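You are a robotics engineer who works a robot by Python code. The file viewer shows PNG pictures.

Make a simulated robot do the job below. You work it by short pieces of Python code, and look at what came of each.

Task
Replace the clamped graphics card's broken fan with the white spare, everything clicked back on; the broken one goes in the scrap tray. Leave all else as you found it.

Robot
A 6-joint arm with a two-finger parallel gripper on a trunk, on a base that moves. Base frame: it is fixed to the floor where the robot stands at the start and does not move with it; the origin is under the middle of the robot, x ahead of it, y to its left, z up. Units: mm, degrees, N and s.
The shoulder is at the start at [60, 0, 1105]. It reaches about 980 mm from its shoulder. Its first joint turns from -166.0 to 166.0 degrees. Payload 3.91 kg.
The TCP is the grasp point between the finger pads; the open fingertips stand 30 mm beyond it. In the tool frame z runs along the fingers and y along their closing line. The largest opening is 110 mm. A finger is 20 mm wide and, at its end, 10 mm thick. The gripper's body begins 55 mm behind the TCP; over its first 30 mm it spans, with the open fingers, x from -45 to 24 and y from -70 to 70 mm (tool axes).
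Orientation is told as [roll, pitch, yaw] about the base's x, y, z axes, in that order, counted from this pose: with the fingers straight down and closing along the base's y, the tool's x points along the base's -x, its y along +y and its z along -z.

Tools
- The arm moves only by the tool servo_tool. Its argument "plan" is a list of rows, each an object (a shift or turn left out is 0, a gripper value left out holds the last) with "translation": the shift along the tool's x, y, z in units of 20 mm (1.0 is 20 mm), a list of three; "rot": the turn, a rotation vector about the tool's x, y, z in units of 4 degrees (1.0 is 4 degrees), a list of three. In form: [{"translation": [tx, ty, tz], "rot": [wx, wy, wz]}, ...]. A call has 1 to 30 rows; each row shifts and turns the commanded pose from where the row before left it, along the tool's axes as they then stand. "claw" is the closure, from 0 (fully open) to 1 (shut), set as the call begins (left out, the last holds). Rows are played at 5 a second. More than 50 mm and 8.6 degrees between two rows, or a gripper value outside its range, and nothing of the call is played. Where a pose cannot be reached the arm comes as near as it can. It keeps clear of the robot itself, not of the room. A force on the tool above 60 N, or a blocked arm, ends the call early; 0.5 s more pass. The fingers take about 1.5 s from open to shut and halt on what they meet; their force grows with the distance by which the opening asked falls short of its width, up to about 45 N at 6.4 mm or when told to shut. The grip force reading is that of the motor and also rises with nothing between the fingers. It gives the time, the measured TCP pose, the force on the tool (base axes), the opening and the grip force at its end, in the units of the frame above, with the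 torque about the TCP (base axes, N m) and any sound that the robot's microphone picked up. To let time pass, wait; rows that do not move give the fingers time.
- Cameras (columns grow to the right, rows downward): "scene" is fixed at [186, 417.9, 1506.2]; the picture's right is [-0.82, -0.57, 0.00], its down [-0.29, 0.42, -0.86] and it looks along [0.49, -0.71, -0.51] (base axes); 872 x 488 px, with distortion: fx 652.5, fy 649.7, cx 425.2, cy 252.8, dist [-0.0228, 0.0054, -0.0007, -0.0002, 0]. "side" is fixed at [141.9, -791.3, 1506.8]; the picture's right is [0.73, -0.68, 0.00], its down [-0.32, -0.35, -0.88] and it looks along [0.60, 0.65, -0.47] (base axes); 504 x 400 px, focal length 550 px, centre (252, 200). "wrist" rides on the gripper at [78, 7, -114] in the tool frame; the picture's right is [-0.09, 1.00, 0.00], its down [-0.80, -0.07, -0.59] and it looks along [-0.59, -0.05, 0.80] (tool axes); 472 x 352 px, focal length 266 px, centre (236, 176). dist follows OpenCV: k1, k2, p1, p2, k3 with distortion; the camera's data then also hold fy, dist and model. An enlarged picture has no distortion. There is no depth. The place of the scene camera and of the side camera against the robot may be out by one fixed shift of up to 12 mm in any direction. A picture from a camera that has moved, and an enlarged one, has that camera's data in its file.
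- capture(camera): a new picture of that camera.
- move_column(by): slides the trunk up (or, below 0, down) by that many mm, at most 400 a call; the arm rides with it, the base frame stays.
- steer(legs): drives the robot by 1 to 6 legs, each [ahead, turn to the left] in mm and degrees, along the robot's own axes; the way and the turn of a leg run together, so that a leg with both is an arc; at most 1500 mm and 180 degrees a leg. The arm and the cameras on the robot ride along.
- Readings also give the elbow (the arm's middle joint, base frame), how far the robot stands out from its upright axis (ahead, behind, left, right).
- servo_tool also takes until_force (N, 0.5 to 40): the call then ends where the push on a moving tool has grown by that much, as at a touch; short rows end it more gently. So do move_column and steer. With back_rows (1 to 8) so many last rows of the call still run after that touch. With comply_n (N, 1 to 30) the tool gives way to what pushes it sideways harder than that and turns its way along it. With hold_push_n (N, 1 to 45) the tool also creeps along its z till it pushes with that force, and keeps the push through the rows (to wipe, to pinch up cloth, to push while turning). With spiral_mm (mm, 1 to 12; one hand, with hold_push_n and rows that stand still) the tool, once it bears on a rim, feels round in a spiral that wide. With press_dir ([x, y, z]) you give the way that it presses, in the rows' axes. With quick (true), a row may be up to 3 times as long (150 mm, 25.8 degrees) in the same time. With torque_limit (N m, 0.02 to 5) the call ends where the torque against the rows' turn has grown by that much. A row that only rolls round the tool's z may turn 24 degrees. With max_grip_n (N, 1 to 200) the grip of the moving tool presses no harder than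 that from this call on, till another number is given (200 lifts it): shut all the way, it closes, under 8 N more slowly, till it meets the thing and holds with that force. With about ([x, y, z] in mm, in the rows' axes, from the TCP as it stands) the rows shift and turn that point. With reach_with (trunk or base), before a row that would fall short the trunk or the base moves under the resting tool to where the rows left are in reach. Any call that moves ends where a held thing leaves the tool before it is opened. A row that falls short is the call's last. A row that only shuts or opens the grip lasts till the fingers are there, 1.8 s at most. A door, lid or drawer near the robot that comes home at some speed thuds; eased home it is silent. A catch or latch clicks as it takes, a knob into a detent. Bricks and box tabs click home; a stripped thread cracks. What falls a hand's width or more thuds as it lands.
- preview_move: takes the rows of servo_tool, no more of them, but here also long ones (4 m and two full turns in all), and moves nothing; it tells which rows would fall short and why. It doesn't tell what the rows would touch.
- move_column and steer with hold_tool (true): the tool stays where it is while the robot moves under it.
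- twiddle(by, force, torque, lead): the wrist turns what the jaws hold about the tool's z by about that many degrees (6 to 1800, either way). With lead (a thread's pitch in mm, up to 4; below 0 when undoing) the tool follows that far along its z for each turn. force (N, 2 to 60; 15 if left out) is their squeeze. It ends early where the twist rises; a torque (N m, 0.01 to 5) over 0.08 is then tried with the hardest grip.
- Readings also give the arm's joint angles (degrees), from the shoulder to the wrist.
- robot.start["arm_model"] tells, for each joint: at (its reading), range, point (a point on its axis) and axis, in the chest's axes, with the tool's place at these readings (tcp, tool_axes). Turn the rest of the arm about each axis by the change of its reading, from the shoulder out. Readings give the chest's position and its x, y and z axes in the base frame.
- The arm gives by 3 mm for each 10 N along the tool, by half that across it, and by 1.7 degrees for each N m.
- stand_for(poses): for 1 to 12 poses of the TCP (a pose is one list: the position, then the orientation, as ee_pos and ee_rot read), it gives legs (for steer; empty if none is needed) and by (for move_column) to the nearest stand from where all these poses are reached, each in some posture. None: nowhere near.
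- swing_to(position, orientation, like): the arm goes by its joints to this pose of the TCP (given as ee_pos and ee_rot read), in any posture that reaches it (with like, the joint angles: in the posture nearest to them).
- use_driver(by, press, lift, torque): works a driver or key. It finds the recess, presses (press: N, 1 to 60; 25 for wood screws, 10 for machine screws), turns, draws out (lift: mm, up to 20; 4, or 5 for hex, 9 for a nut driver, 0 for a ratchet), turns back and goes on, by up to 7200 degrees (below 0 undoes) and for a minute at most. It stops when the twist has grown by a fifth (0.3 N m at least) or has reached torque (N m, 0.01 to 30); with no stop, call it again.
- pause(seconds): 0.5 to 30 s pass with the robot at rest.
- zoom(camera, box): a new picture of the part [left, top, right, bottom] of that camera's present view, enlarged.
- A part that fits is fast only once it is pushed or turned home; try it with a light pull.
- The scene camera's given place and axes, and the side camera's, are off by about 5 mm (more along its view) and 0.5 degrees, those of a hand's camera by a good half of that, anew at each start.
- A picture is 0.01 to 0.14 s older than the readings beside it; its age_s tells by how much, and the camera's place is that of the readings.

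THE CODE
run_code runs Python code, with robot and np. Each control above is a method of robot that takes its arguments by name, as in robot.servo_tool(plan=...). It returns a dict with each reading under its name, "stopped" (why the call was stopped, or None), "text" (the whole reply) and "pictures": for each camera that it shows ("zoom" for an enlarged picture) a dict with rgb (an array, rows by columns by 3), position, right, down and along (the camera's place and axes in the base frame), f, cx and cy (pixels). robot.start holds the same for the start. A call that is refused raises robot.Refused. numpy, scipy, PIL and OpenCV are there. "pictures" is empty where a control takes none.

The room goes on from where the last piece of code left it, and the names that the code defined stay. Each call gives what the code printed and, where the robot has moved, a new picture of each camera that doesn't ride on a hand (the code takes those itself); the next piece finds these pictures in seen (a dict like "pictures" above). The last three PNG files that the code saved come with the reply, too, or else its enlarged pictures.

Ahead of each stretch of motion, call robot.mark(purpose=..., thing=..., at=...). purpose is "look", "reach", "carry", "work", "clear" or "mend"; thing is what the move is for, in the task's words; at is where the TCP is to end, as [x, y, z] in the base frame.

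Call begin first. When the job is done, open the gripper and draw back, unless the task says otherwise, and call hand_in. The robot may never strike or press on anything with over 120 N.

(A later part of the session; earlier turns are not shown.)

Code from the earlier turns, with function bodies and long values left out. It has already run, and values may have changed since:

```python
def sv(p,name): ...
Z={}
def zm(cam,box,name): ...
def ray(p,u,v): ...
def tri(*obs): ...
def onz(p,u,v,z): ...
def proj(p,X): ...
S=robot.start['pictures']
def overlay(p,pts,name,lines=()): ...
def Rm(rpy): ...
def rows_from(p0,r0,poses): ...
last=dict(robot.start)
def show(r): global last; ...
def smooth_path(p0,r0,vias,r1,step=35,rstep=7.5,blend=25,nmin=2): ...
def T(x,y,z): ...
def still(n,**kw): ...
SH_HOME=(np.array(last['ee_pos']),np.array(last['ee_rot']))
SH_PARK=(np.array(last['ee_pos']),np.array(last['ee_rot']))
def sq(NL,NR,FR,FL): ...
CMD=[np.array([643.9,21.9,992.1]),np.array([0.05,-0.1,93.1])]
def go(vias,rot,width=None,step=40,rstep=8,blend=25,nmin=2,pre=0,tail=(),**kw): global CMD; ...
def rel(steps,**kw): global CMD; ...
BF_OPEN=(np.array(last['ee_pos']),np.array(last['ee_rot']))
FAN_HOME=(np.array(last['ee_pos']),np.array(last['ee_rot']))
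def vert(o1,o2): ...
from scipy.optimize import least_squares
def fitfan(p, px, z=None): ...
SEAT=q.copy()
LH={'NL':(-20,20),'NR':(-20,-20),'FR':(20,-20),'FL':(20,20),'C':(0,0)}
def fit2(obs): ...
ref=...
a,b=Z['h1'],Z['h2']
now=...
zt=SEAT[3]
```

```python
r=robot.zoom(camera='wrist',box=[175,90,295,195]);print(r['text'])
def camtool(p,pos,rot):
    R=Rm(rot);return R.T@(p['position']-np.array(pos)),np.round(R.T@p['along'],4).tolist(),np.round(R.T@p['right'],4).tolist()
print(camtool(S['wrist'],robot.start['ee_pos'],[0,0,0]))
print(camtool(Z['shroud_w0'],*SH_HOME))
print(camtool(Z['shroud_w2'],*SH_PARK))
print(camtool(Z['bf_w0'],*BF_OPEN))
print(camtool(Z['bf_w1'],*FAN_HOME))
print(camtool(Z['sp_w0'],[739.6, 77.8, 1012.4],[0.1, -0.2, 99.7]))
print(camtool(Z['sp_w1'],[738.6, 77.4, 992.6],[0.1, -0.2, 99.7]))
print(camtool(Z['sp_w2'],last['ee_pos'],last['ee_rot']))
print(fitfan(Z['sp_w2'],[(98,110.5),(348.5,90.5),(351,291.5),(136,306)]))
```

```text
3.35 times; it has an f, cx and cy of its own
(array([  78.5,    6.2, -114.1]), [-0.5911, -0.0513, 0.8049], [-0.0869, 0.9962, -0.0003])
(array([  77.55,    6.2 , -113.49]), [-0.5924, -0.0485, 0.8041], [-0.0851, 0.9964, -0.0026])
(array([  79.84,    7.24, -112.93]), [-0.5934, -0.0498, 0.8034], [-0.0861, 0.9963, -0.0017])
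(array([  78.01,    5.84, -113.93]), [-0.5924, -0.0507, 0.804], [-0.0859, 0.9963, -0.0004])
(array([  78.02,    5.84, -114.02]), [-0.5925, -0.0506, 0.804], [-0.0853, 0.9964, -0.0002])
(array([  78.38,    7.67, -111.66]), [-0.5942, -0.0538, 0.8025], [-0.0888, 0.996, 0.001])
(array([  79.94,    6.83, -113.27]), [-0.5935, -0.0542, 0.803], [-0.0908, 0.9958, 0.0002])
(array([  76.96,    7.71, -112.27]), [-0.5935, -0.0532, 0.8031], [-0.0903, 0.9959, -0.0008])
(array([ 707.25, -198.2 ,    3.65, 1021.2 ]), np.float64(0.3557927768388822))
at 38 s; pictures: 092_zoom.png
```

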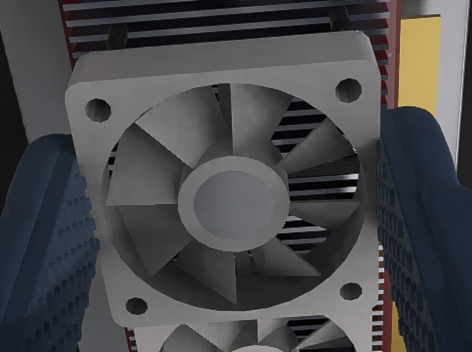

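```python
robot.mark(purpose='carry',thing='white spare fan',at=[705.7,-203.6,1036])
go([CMD[0]+[-0.55,-2.5,-4.3]],CMD[1]+[0,0,-0.45],nmin=2)
zm('side',[225,205,290,265],'h2'); zm('scene',[355,240,425,305],'h1')
```

```text
clock: 39.2 | ee_pos: [705.1, -201.9, 1036.5] | ee_rot: [0.0, -0.1, 93.5] | force: [0.1, -1.3, -1.4] | ft_torque: [0.02, 0.01, 0.0] | grip_width: 48.8 | grip_force: 44.5 | joint angles: [23.5, 25.1, 0.0, 105.1, 0.3, 49.9, -117.2] | joints allow a turn about the tool's z of: [290.0, -50.0] | robot x, y, heading: [176.0, 1.0, 0.1] | chest position: [176.9, -0.9, 1105.6]
   err [-0.64  1.67  0.1 ] [ 0.   -0.1   0.05]
at 39 s; pictures: scene, side, h2.png, h1.png
```

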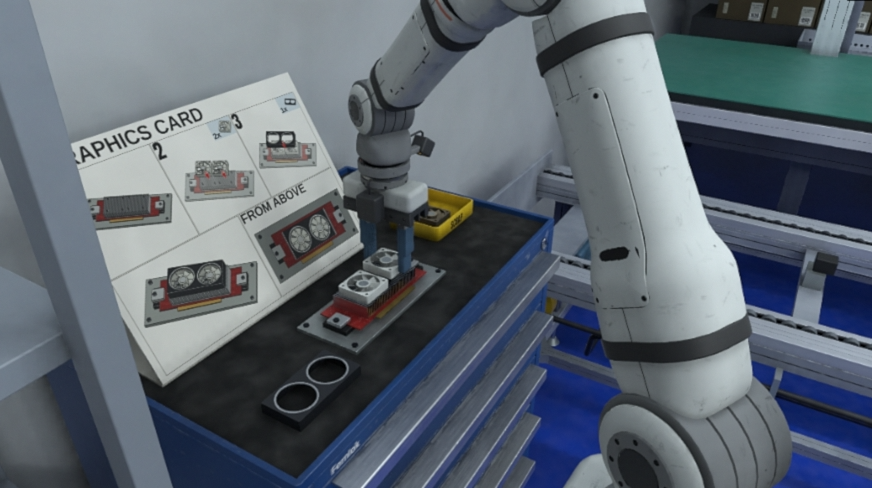

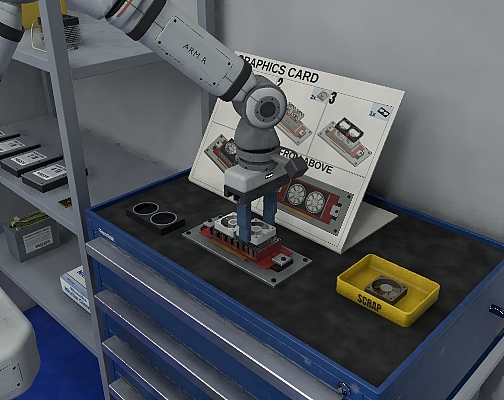

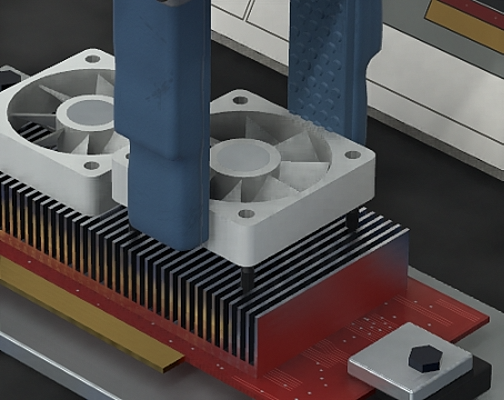

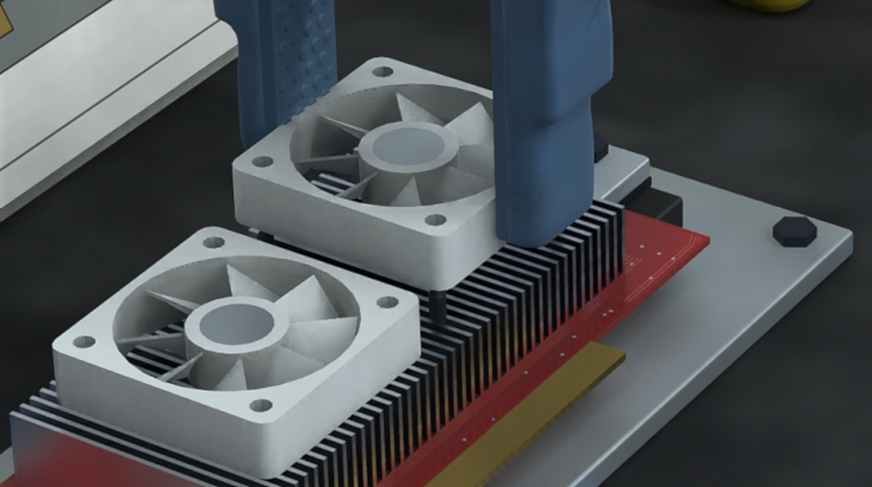

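```python
a,b=Z['h1'],Z['h2']
now=fit2([(a,'NL',(435.5,219.5)),(a,'FR',(383,71.5)),(a,'FL',(262,161.5)),(a,'C',(408.5,145.5)),(b,'NR',(246.5,213.5)),(b,'FR',(352.5,155)),(b,'FL',(240.5,100.5)),(b,'C',(244,156.5))]);d=now[0]-ref[0];print(now,d)
if np.hypot(*d[:2])<0.7:
    ZSEAT_CMD=CMD[0][2]-d[2]
    robot.mark(purpose='work',thing='white spare fan',at=[705.5,-202.5,float(ZSEAT_CMD)])
    rel([[0,0,-1.5]]*12,until_force=25)
    zm('side',[225,205,290,265],'h2'); zm('scene',[355,240,425,305],'h1'); zm('wrist',[175,90,295,195],'h3')
```

```text
(array([ 692.51, -207.13, 1021.96,    3.12]), np.float64(0.5450482258628512)) [-0.24 -0.19  9.66  0.11]
clock: 41.8 | ee_pos: [705.6, -203.3, 1026.1] | ee_rot: [0.0, -0.1, 93.6] | force: [1.1, -0.7, 13.0] | ft_torque: [0.12, 0.34, 0.04] | grip_width: 48.8 | grip_force: 44.9 | joint angles: [23.5, 26.1, 0.0, 105.3, 0.3, 48.7, -117.2] | joints allow a turn about the tool's z of: [290.0, -50.0] | robot x, y, heading: [176.0, 1.0, 0.1] | chest position: [175.9, 0.4, 1106.0] | heard: snap
   err [-0.14  0.27  7.7 ] [ 0.   -0.1   0.15]
at 42 s; pictures: scene, side, h2.png, h1.png, h3.png
```

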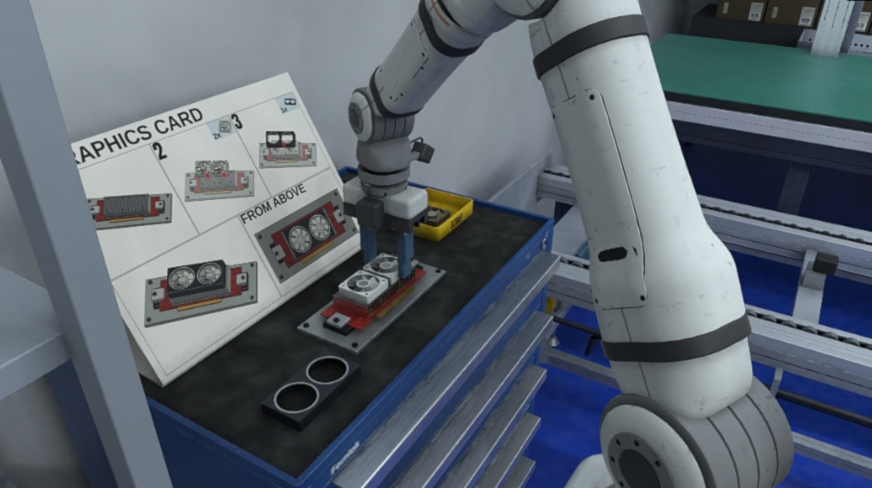

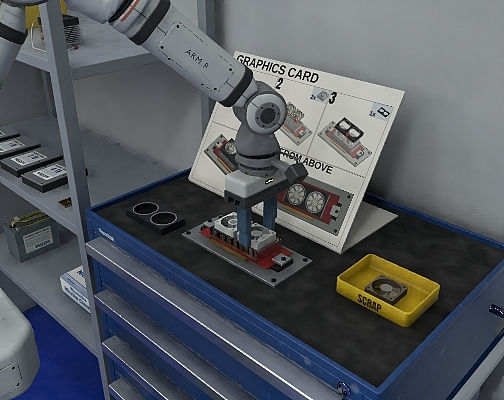

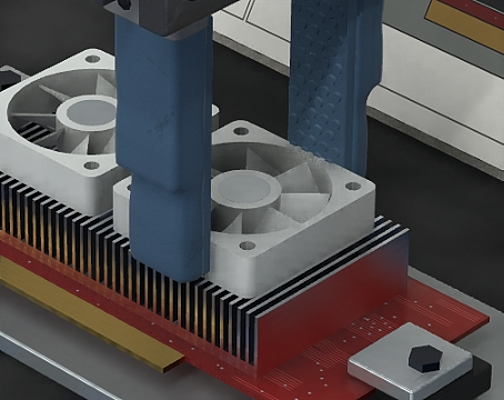

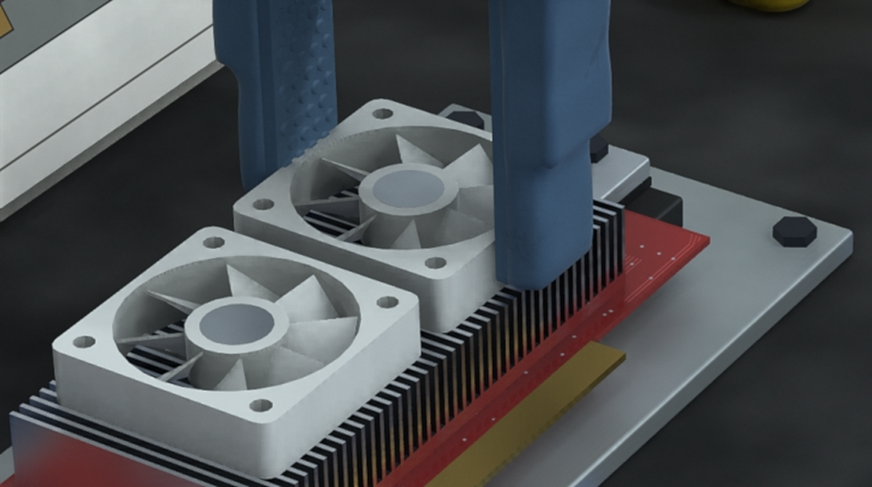

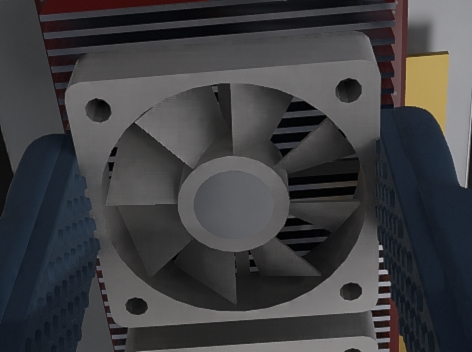

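```python
a,b=Z['h1'],Z['h2']
now=fit2([(a,'NL',(435.5,263)),(a,'FR',(383,113.5)),(a,'FL',(263,204.5)),(a,'C',(408.5,188)),(b,'NR',(248,245.5)),(b,'FR',(352.5,186)),(b,'FL',(241.5,131.5)),(b,'C',(245,188))]);d=now[0]-ref[0];print(now,d)
robot.mark(purpose='work',thing='white spare fan (light pull)',at=[705.5,-202.5,1028])
rel([[0,0,2.5]]*2)
if last['force'][2]>1:
    rel([[0,0,2.5],[0,0,2],[0,0,1.0],[0,0,0],[0,0,0]])
zm('side',[225,205,290,265],'h2'); zm('scene',[355,240,425,305],'h1')
```

```text
(array([ 692.89, -207.09, 1012.28,    3.27]), np.float64(0.5018365909770924)) [ 0.15 -0.16 -0.02  0.27]
clock: 42.4 | ee_pos: [705.7, -203.3, 1026.1] | ee_rot: [0.1, -0.1, 93.6] | force: [-0.5, 0.8, 4.8] | ft_torque: [0.05, 0.09, 0.08] | grip_width: 48.8 | grip_force: 45.1 | joint angles: [23.5, 26.0, 0.0, 105.4, 0.3, 48.8, -117.2] | joints allow a turn about the tool's z of: [290.0, -50.0] | robot x, y, heading: [176.0, 1.0, 0.1] | chest position: [176.0, 0.2, 1104.9]
   err [-0.04  0.27  2.7 ] [ 0.1  -0.1   0.15]
clock: 43.5 | ee_pos: [705.7, -203.4, 1026.1] | ee_rot: [0.1, -0.2, 93.6] | force: [1.6, 3.7, -6.4] | mean force: [1.13, 3.83, -5.97] | ft_torque: [0.0, -0.02, 0.09] | grip_width: 48.8 | grip_force: 44.8 | joint angles: [23.6, 25.9, 0.0, 105.5, 0.4, 48.8, -117.4] | joints allow a turn about the tool's z of: [290.0, -50.0] | robot x, y, heading: [176.0, 1.0, 0.1] | chest position: [178.3, 1.2, 1106.3]
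   err [-0.04  0.17 -2.8 ] [ 0.1  -0.2   0.15]
at 44 s; pictures: scene, side, h2.png, h1.png
```

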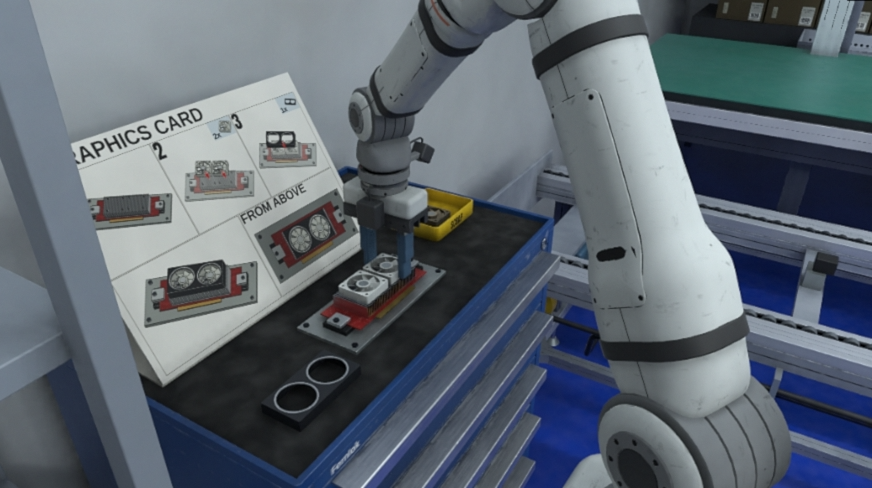

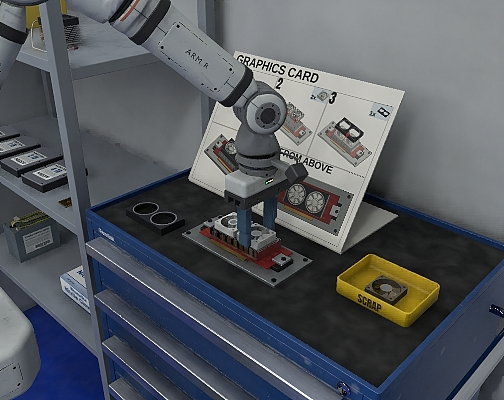

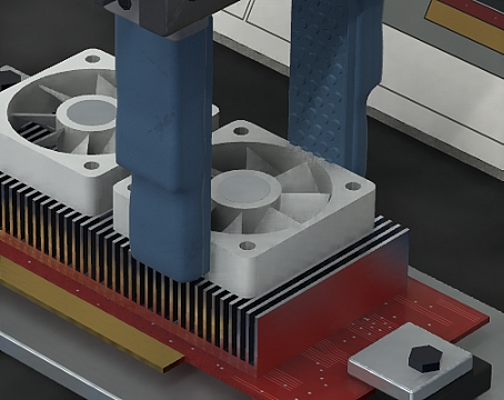

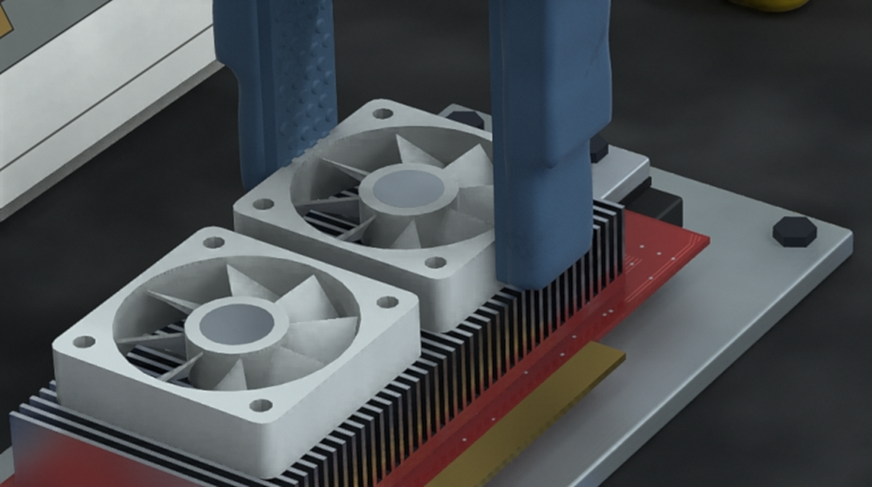

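```python
robot.mark(purpose='clear',thing='white spare fan',at=CMD[0].tolist())
still(1,claw=1-74/110)
robot.mark(purpose='reach',thing='shroud of the graphics card',at=[643.9,21.9,992.1])
go([CMD[0]+[0,0,36],[644,21.7,1060],[644,21.7,992.3]],[0,0,93.1],blend=28)
zm('wrist',[100,0,372,250],'shroud_w4')
if not last['stopped'] and abs(last['force'][2])<3:
    still(1,claw=1.0)
zm('scene',[240,320,360,430],'h1'); zm('wrist',[100,0,372,250],'shroud_w5')
```

```text
clock: 45.1 | ee_pos: [705.7, -203.4, 1025.9] | ee_rot: [0.1, -0.2, 93.5] | force: [-0.1, 0.4, 0.9] | mean force: [0.38, 0.52, -0.04] | ft_torque: [0.01, -0.01, -0.02] | grip_width: 73.7 | grip_force: 0.0 | joint angles: [23.5, 26.0, 0.0, 105.5, 0.3, 48.7, -117.3] | joints allow a turn about the tool's z of: [290.0, -50.0] | robot x, y, heading: [176.0, 1.0, 0.1] | chest position: [176.9, 0.3, 1105.4]
clock: 48.0 | ee_pos: [644.0, 21.9, 991.4] | ee_rot: [0.0, 0.0, 93.5] | force: [0.3, -0.9, 0.4] | ft_torque: [0.01, 0.02, -0.02] | grip_width: 73.7 | grip_force: 0.1 | joint angles: [-3.0, 18.0, 0.0, 126.0, 0.2, 36.0, -90.7] | joints allow a turn about the tool's z of: [260.0, -80.0] | robot x, y, heading: [176.0, 1.0, 0.1] | chest position: [176.7, 0.3, 1105.4]
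   err [ 0.   0.2 -0.9] [0.  0.  0.4]
clock: 49.2 | ee_pos: [644.5, 22.0, 991.3] | ee_rot: [-0.1, -0.1, 93.3] | force: [0.1, 0.0, -0.1] | mean force: [-0.16, -0.1, 0.05] | ft_torque: [-0.03, 0.03, -0.03] | grip_width: 56.3 | grip_force: 45.4 | joint angles: [-3.0, 18.0, 0.0, 125.9, 0.2, 36.1, -90.4] | joints allow a turn about the tool's z of: [260.0, -80.0] | robot x, y, heading: [176.0, 1.0, 0.1] | chest position: [177.0, 0.3, 1105.4]
at 49 s; pictures: scene, side, shroud_w4.png, h1.png, shroud_w5.png
```

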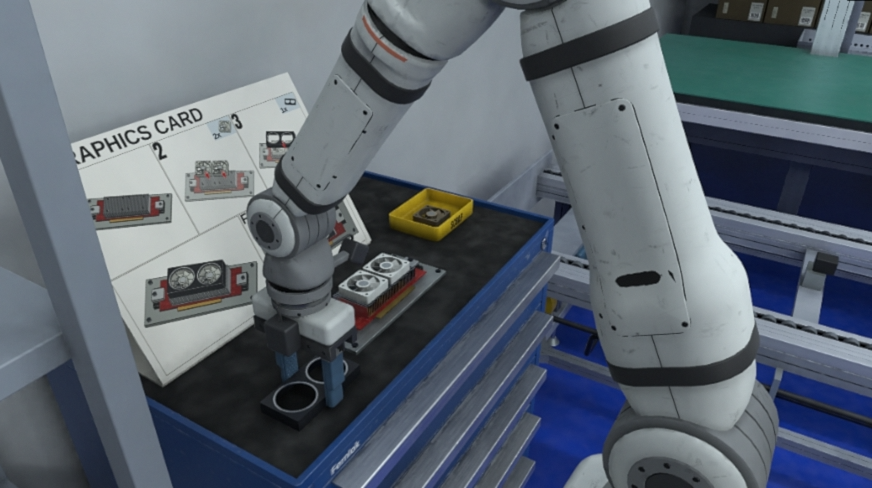

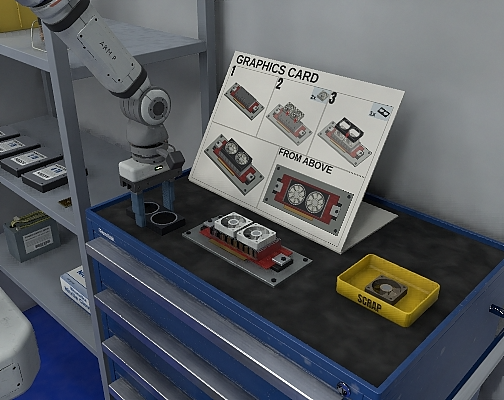

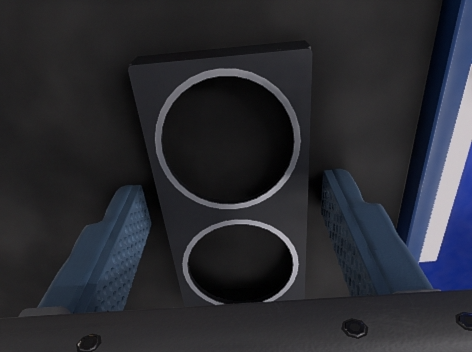

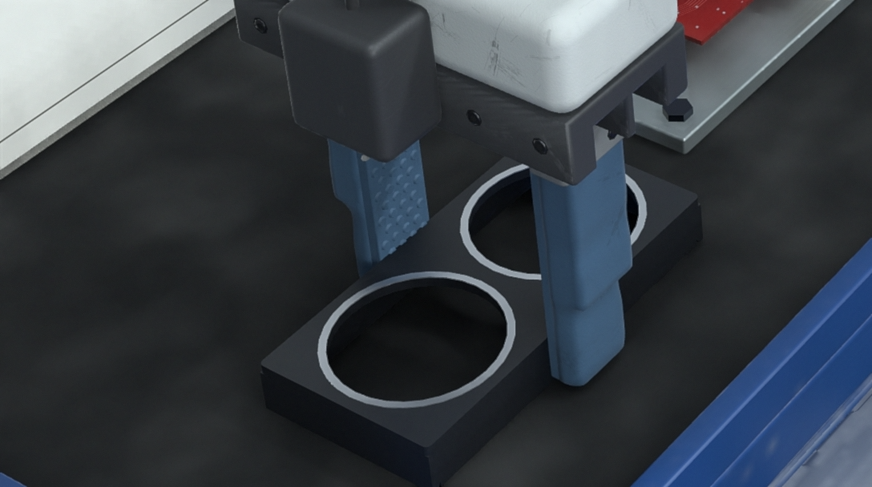

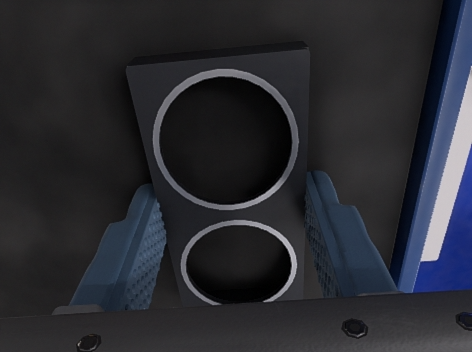

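```python
robot.mark(purpose='carry',thing='shroud of the graphics card',at=[703.6,-173.2,1026])
go([[644,21.7,1068],[703.6,-173.2,1074],[703.6,-173.2,1043]],[0,0,92.9],blend=25)
zm('side',[205,195,290,275],'s_si'); zm('scene',[325,235,425,325],'s_sc'); zm('wrist',[100,0,372,250],'shroud_w6')
```

```text
clock: 51.8 | ee_pos: [702.5, -171.8, 1042.7] | ee_rot: [-0.1, -0.1, 93.3] | force: [-0.3, 0.5, 0.0] | ft_torque: [0.02, -0.03, 0.03] | grip_width: 56.3 | grip_force: 44.9 | joint angles: [20.2, 23.0, 0.0, 107.4, 0.1, 49.7, -113.6] | joints allow a turn about the tool's z of: [280.0, -60.0] | robot x, y, heading: [176.0, 1.0, 0.1] | chest position: [176.9, 0.4, 1105.4]
   err [-1.1  1.4 -0.3] [-0.1 -0.1  0.4]
at 52 s; pictures: scene, side, s_si.png, s_sc.png, shroud_w6.png
```

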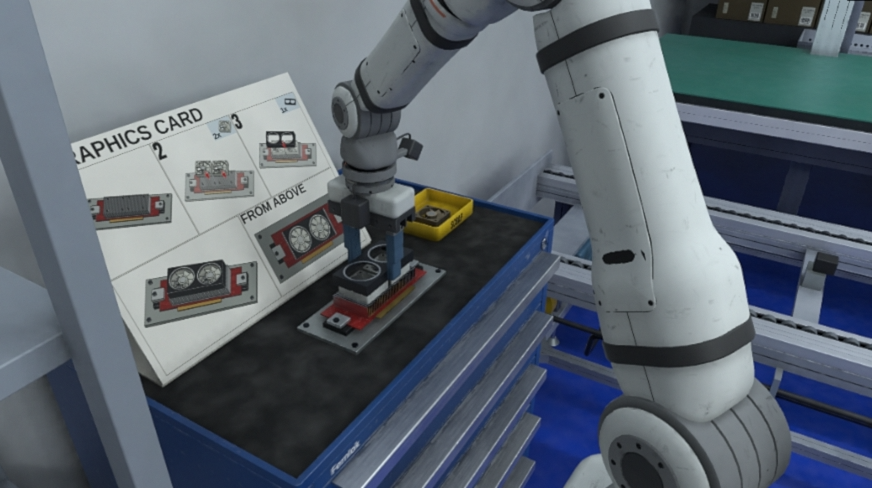

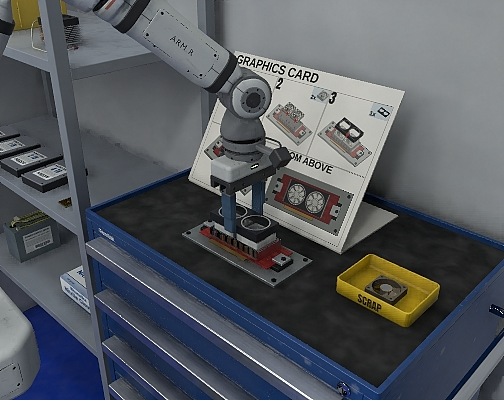

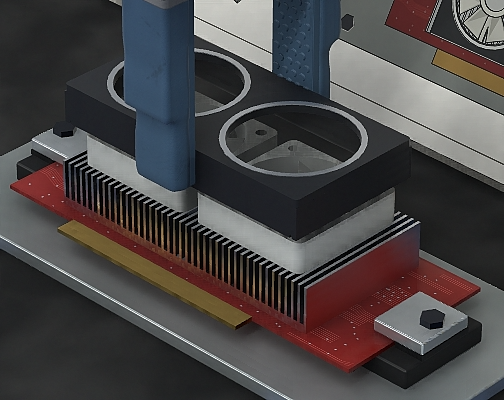

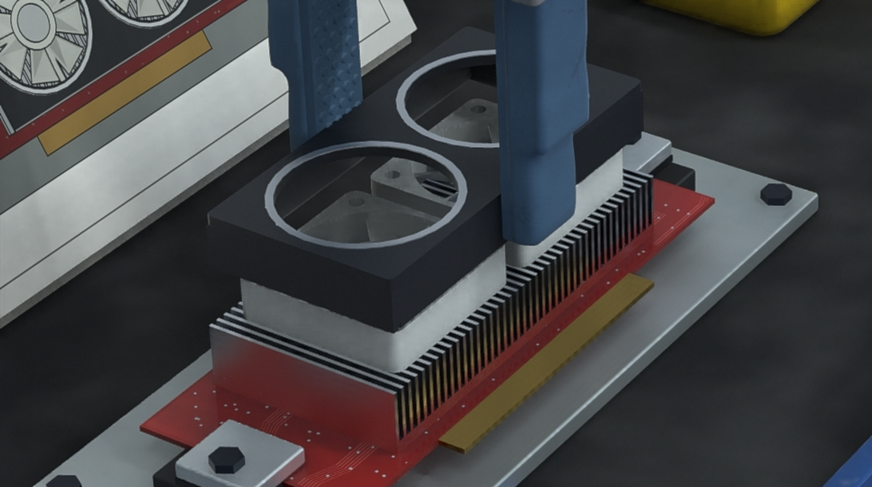

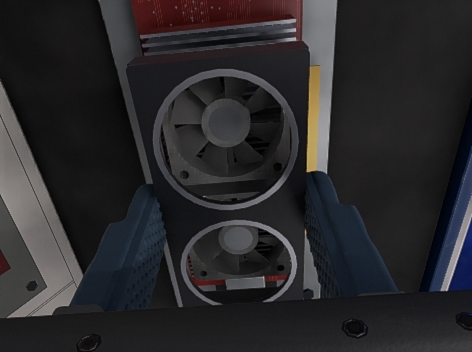

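```python
from scipy.ndimage import map_coordinates,gaussian_filter
from scipy.optimize import minimize
def projn(p,X):
    d=X-p['position'];z=d@p['along'];return p['cx']+p['f']*(d@p['right'])/z,p['cy']+p['f']*(d@p['down'])/z
th=np.linspace(0,2*np.pi,180,endpoint=False)
def ringpts(q,r):
    c,s=np.cos(np.radians(q[3])),np.sin(np.radians(q[3]))
    return np.vstack([np.c_[q[0]-s*k+r*np.cos(th),q[1]+c*k+r*np.sin(th),np.full(len(th),q[2])] for k in(-27.9,27.9)])
def fitrings(ps,q0):
    q=np.array(q0,float)
    for sig in(3,1.5,0.8):
        G=[gaussian_filter(p['rgb'].astype(float).mean(2),sig) for p in ps]
        def f(q):
            t=0
            for p,g in zip(ps,G):
                for r,w in((q[4],1),(q[4]+2,-.5),(q[4]-2,-.5)):
                    u,v=projn(p,ringpts(q,r));t+=w*map_coordinates(g,[v,u],order=1).mean()
            return -t
        r=minimize(f,q,method='Nelder-Mead',options={'initial_simplex':np.vstack([q,q+np.eye(5)*0.7]),'xatol':.01,'fatol':.001});q=r.x
    return q,r.fun
sref=fitrings([Z['card_sc'],Z['card_si']],[691.2,-179.1,1016.5,3.3,23.5]);print(sref)
snow=fitrings([Z['s_sc'],Z['s_si']],[690.5,-178.5,1033,3.3,23.5]);print(snow,snow[0]-sref[0])
overlay(Z['s_sc'],ringpts(snow[0],snow[0][4])[::10],'h1.png')
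```

```text
(array([ 691.15, -179.34, 1016.42,    3.54,   24.26]), np.float64(-164.8615569648505))
(array([ 691.  , -178.26, 1032.94,    3.14,   24.26]), np.float64(-117.6079214800447)) [-0.15  1.08 16.51 -0.4   0.  ]
at 52 s; pictures: h1.png
```

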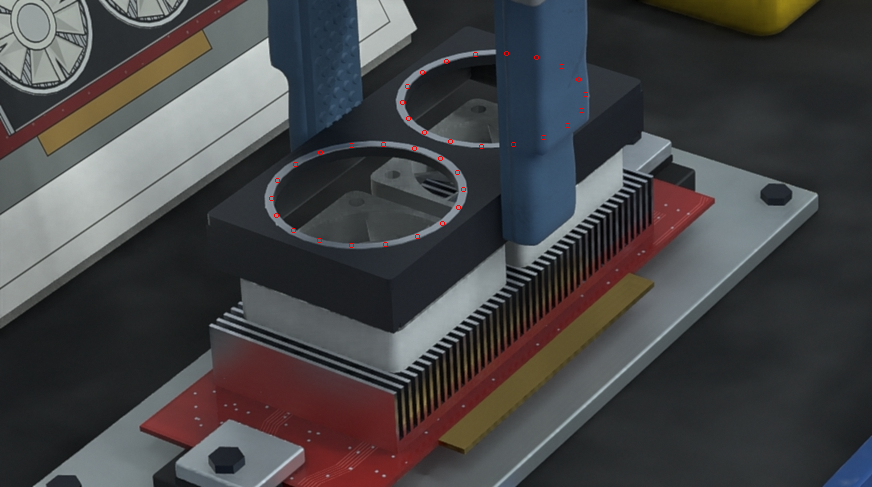

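```python
ZS=CMD[0][2]-16.5
robot.mark(purpose='work',thing='shroud of the graphics card',at=[703.9,-174.2,float(ZS)])
p=CMD[0]+[0.3,-1.0,-1.8]
go([p],CMD[1]+[0,0,0.25],nmin=1,tail=[p+[0,0,-1.7*k] for k in range(1,16)],until_force=25)
zm('side',[205,195,290,275],'s_si'); zm('scene',[325,235,425,325],'s_sc'); zm('wrist',[100,0,372,250],'shroud_w6')
snow=fitrings([Z['s_sc'],Z['s_si']],[691.1,-179.3,last['ee_pos'][2]-9.8,3.4,24.2]);print(snow,snow[0]-sref[0])
```

```text
clock: 55.2 | ee_pos: [704.3, -172.8, 1026.4] | ee_rot: [0.1, -0.2, 93.5] | force: [-1.5, 2.1, 21.3] | ft_torque: [0.09, 0.21, 0.02] | grip_width: 56.3 | grip_force: 44.9 | joint angles: [20.4, 24.8, 0.0, 107.9, 0.2, 47.5, -113.9] | joints allow a turn about the tool's z of: [280.0, -50.0] | robot x, y, heading: [176.0, 1.0, 0.1] | chest position: [174.9, 1.6, 1106.3] | heard: snap
   err [ 0.4  1.4 10.7] [ 0.1  -0.2   0.35]
(array([ 691.14, -179.43, 1016.27,    3.3 ,   24.29]), np.float64(-113.679605946519)) [-0.01 -0.09 -0.15 -0.23  0.03]
at 55 s; pictures: scene, side, s_si.png, s_sc.png, shroud_w6.png
```

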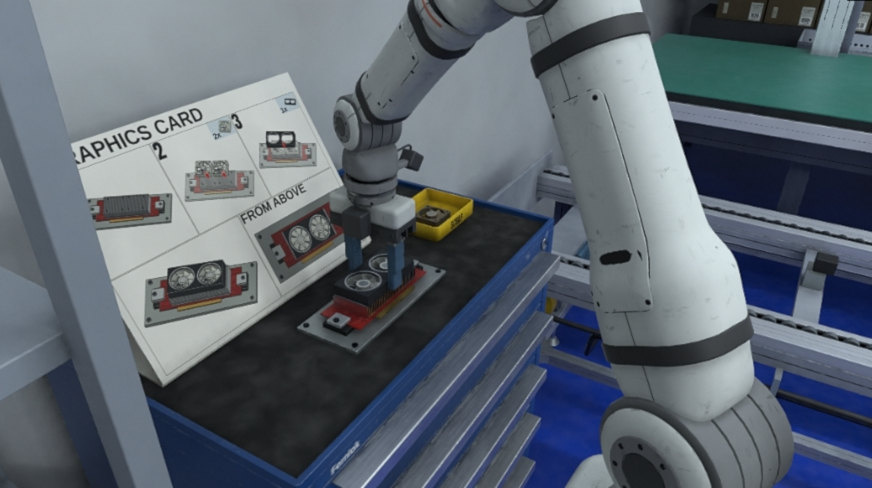

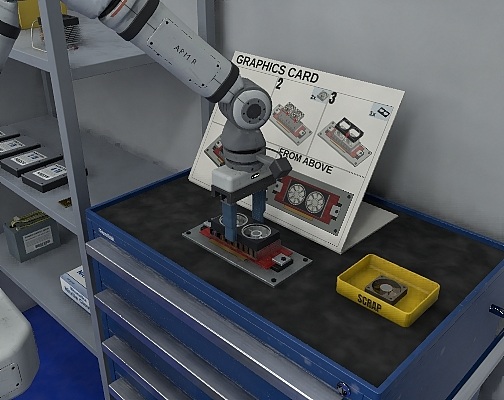

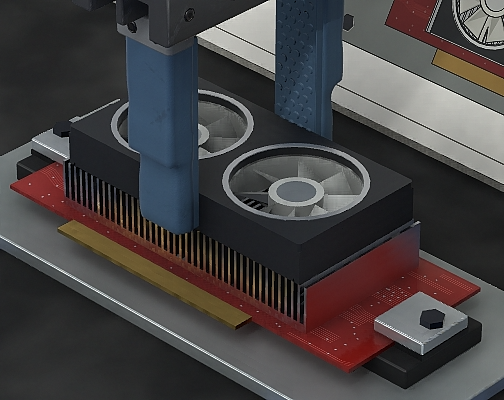

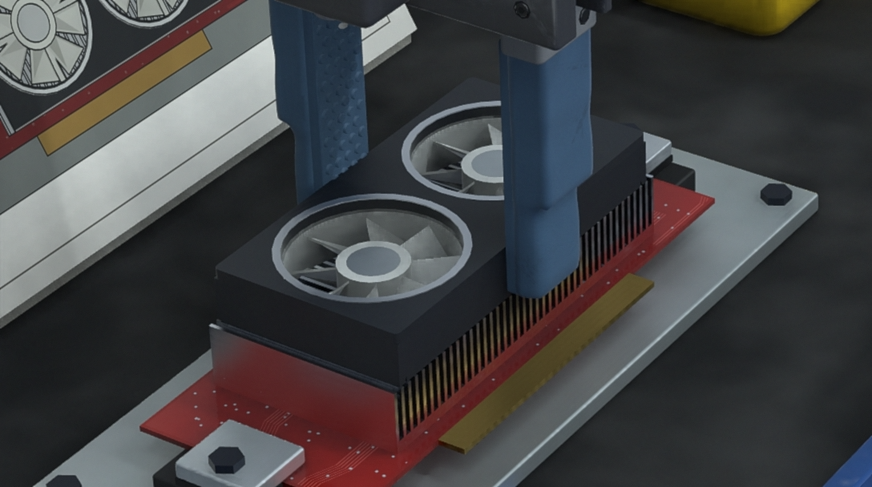

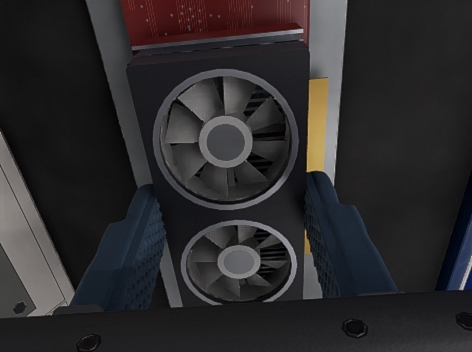

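```python
robot.mark(purpose='work',thing='shroud of the graphics card (light pull)',at=[703.9,-174.2,1028.7])
rel([[0,0,3.5],[0,0,3.5],[0,0,3],[0,0,2],[0,0,1],[0,0,0],[0,0,0]])
zm('side',[205,195,290,275],'s_si'); zm('scene',[325,235,425,325],'s_sc')
snow=fitrings([Z['s_sc'],Z['s_si']],[691.1,-179.3,last['ee_pos'][2]-9.8,3.4,24.2]);print(snow,snow[0]-sref[0])
```

```text
clock: 56.7 | ee_pos: [704.3, -172.8, 1026.5] | ee_rot: [0.1, -0.2, 93.5] | force: [0.4, 4.8, -7.8] | mean force: [0.18, 4.12, -7.24] | ft_torque: [0.01, -0.1, 0.03] | grip_width: 56.3 | grip_force: 44.8 | joint angles: [20.4, 24.4, 0.0, 108.2, 0.3, 47.5, -114.0] | joints allow a turn about the tool's z of: [280.0, -50.0] | robot x, y, heading: [176.0, 1.0, 0.1] | chest position: [177.8, -0.0, 1106.0]
   err [ 0.4  1.4 -2.2] [ 0.1  -0.2   0.35]
(array([ 691.15, -179.43, 1016.29,    3.28,   24.28]), np.float64(-113.71157959681466)) [-0.   -0.1  -0.13 -0.26  0.01]
at 57 s; pictures: scene, side, s_si.png, s_sc.png
```

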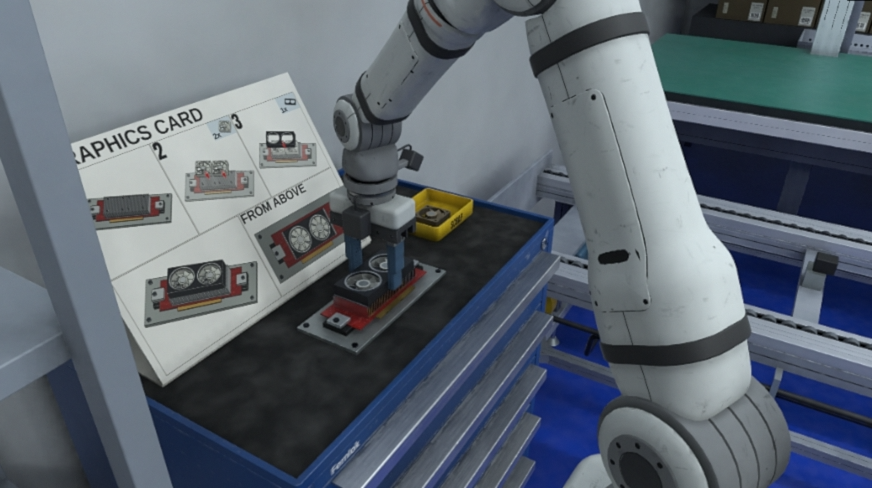

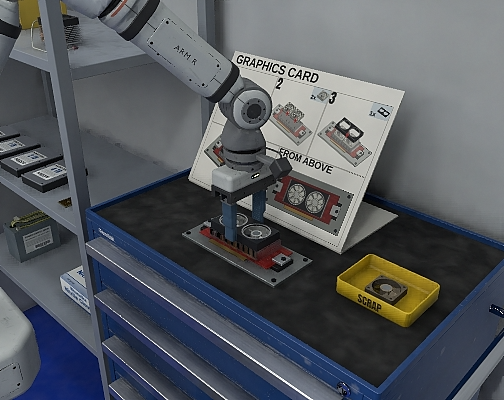

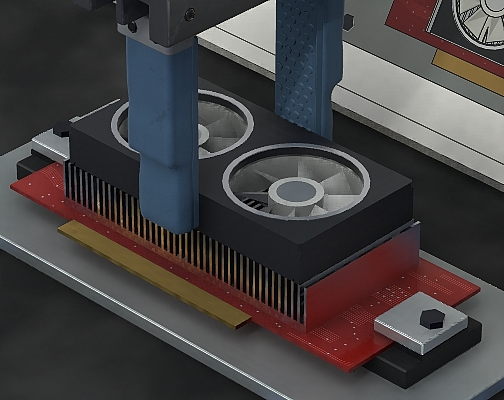

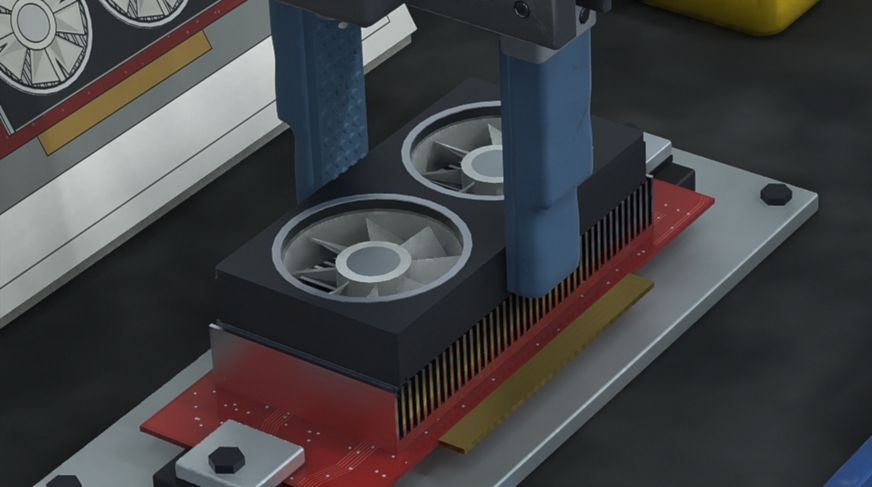

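```python
robot.mark(purpose='clear',thing='graphics card',at=[620,-180,1160])
still(1,claw=1-76/110)
go([CMD[0]+[0,0,75],[620,-180,1160]],CMD[1],width=110,blend=35)
zm('scene',[290,235,455,360],'e_sc'); zm('side',[175,195,320,295],'e_si'); zm('side',[325,240,450,335],'e_tray')
snow=fitrings([Z['e_sc'],Z['e_si']],[691.1,-179.3,1016.4,3.4,24.2]);print(snow[0]-sref[0])
```

```text
clock: 58.4 | ee_pos: [704.5, -172.8, 1026.2] | ee_rot: [0.1, -0.1, 93.5] | force: [0.4, 0.2, -0.8] | mean force: [-0.39, -0.09, 0.24] | ft_torque: [0.02, 0.01, 0.01] | grip_width: 76.2 | grip_force: 0.1 | joint angles: [20.4, 24.5, 0.0, 108.1, 0.2, 47.4, -113.9] | joints allow a turn about the tool's z of: [280.0, -60.0] | robot x, y, heading: [176.0, 1.0, 0.1] | chest position: [177.3, -0.3, 1106.1]
clock: 60.1 | ee_pos: [620.0, -180.4, 1160.9] | ee_rot: [0.0, -0.1, 93.5] | force: [0.4, 0.3, -0.1] | ft_torque: [0.02, 0.02, 0.01] | grip_width: 110.0 | grip_force: 0.0 | joint angles: [25.3, 5.5, 0.0, 111.4, 0.2, 63.1, -118.7] | joints allow a turn about the tool's z of: [290.0, -50.0] | robot x, y, heading: [176.0, 1.0, 0.1] | chest position: [176.0, 0.1, 1105.9]
   err [ 0.  -0.4  0.9] [ 0.   -0.1   0.35]
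[-0.    0.02 -0.03 -0.27  0.  ]
at 60 s; pictures: scene, side, e_sc.png, e_si.png, e_tray.png
```

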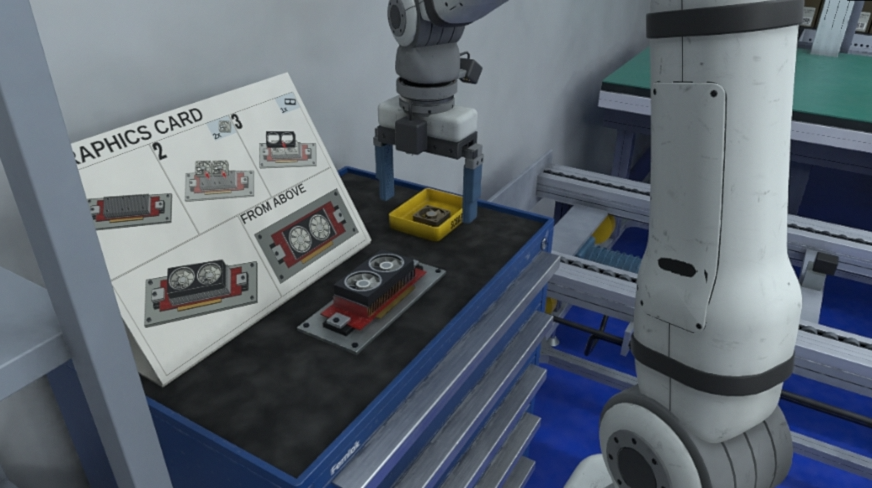

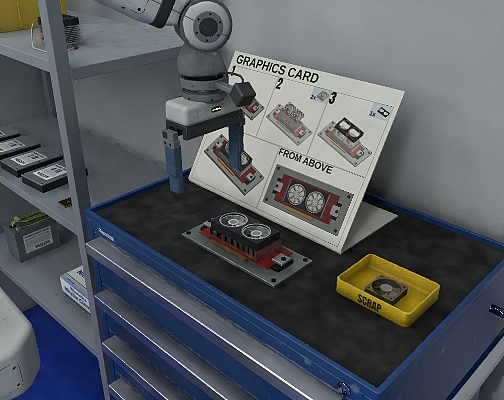

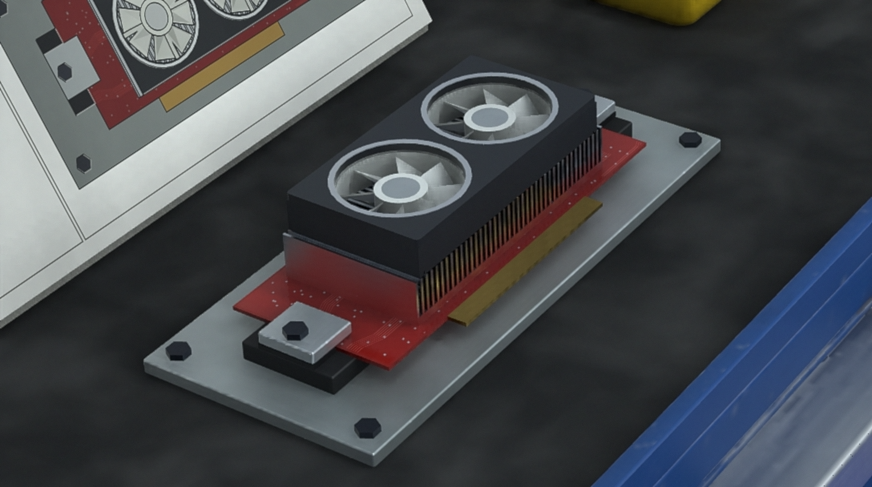

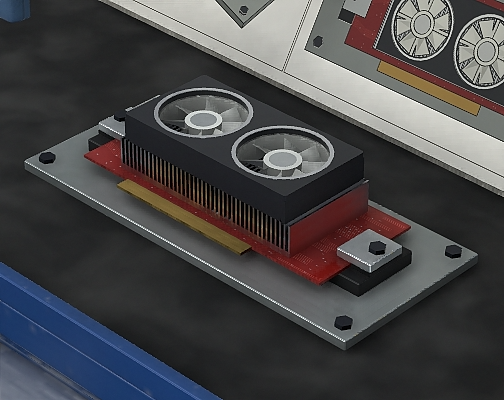

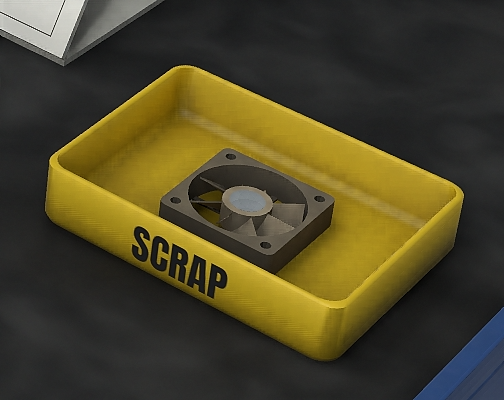

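Request:
hand_in()

```text
Handed in.
```

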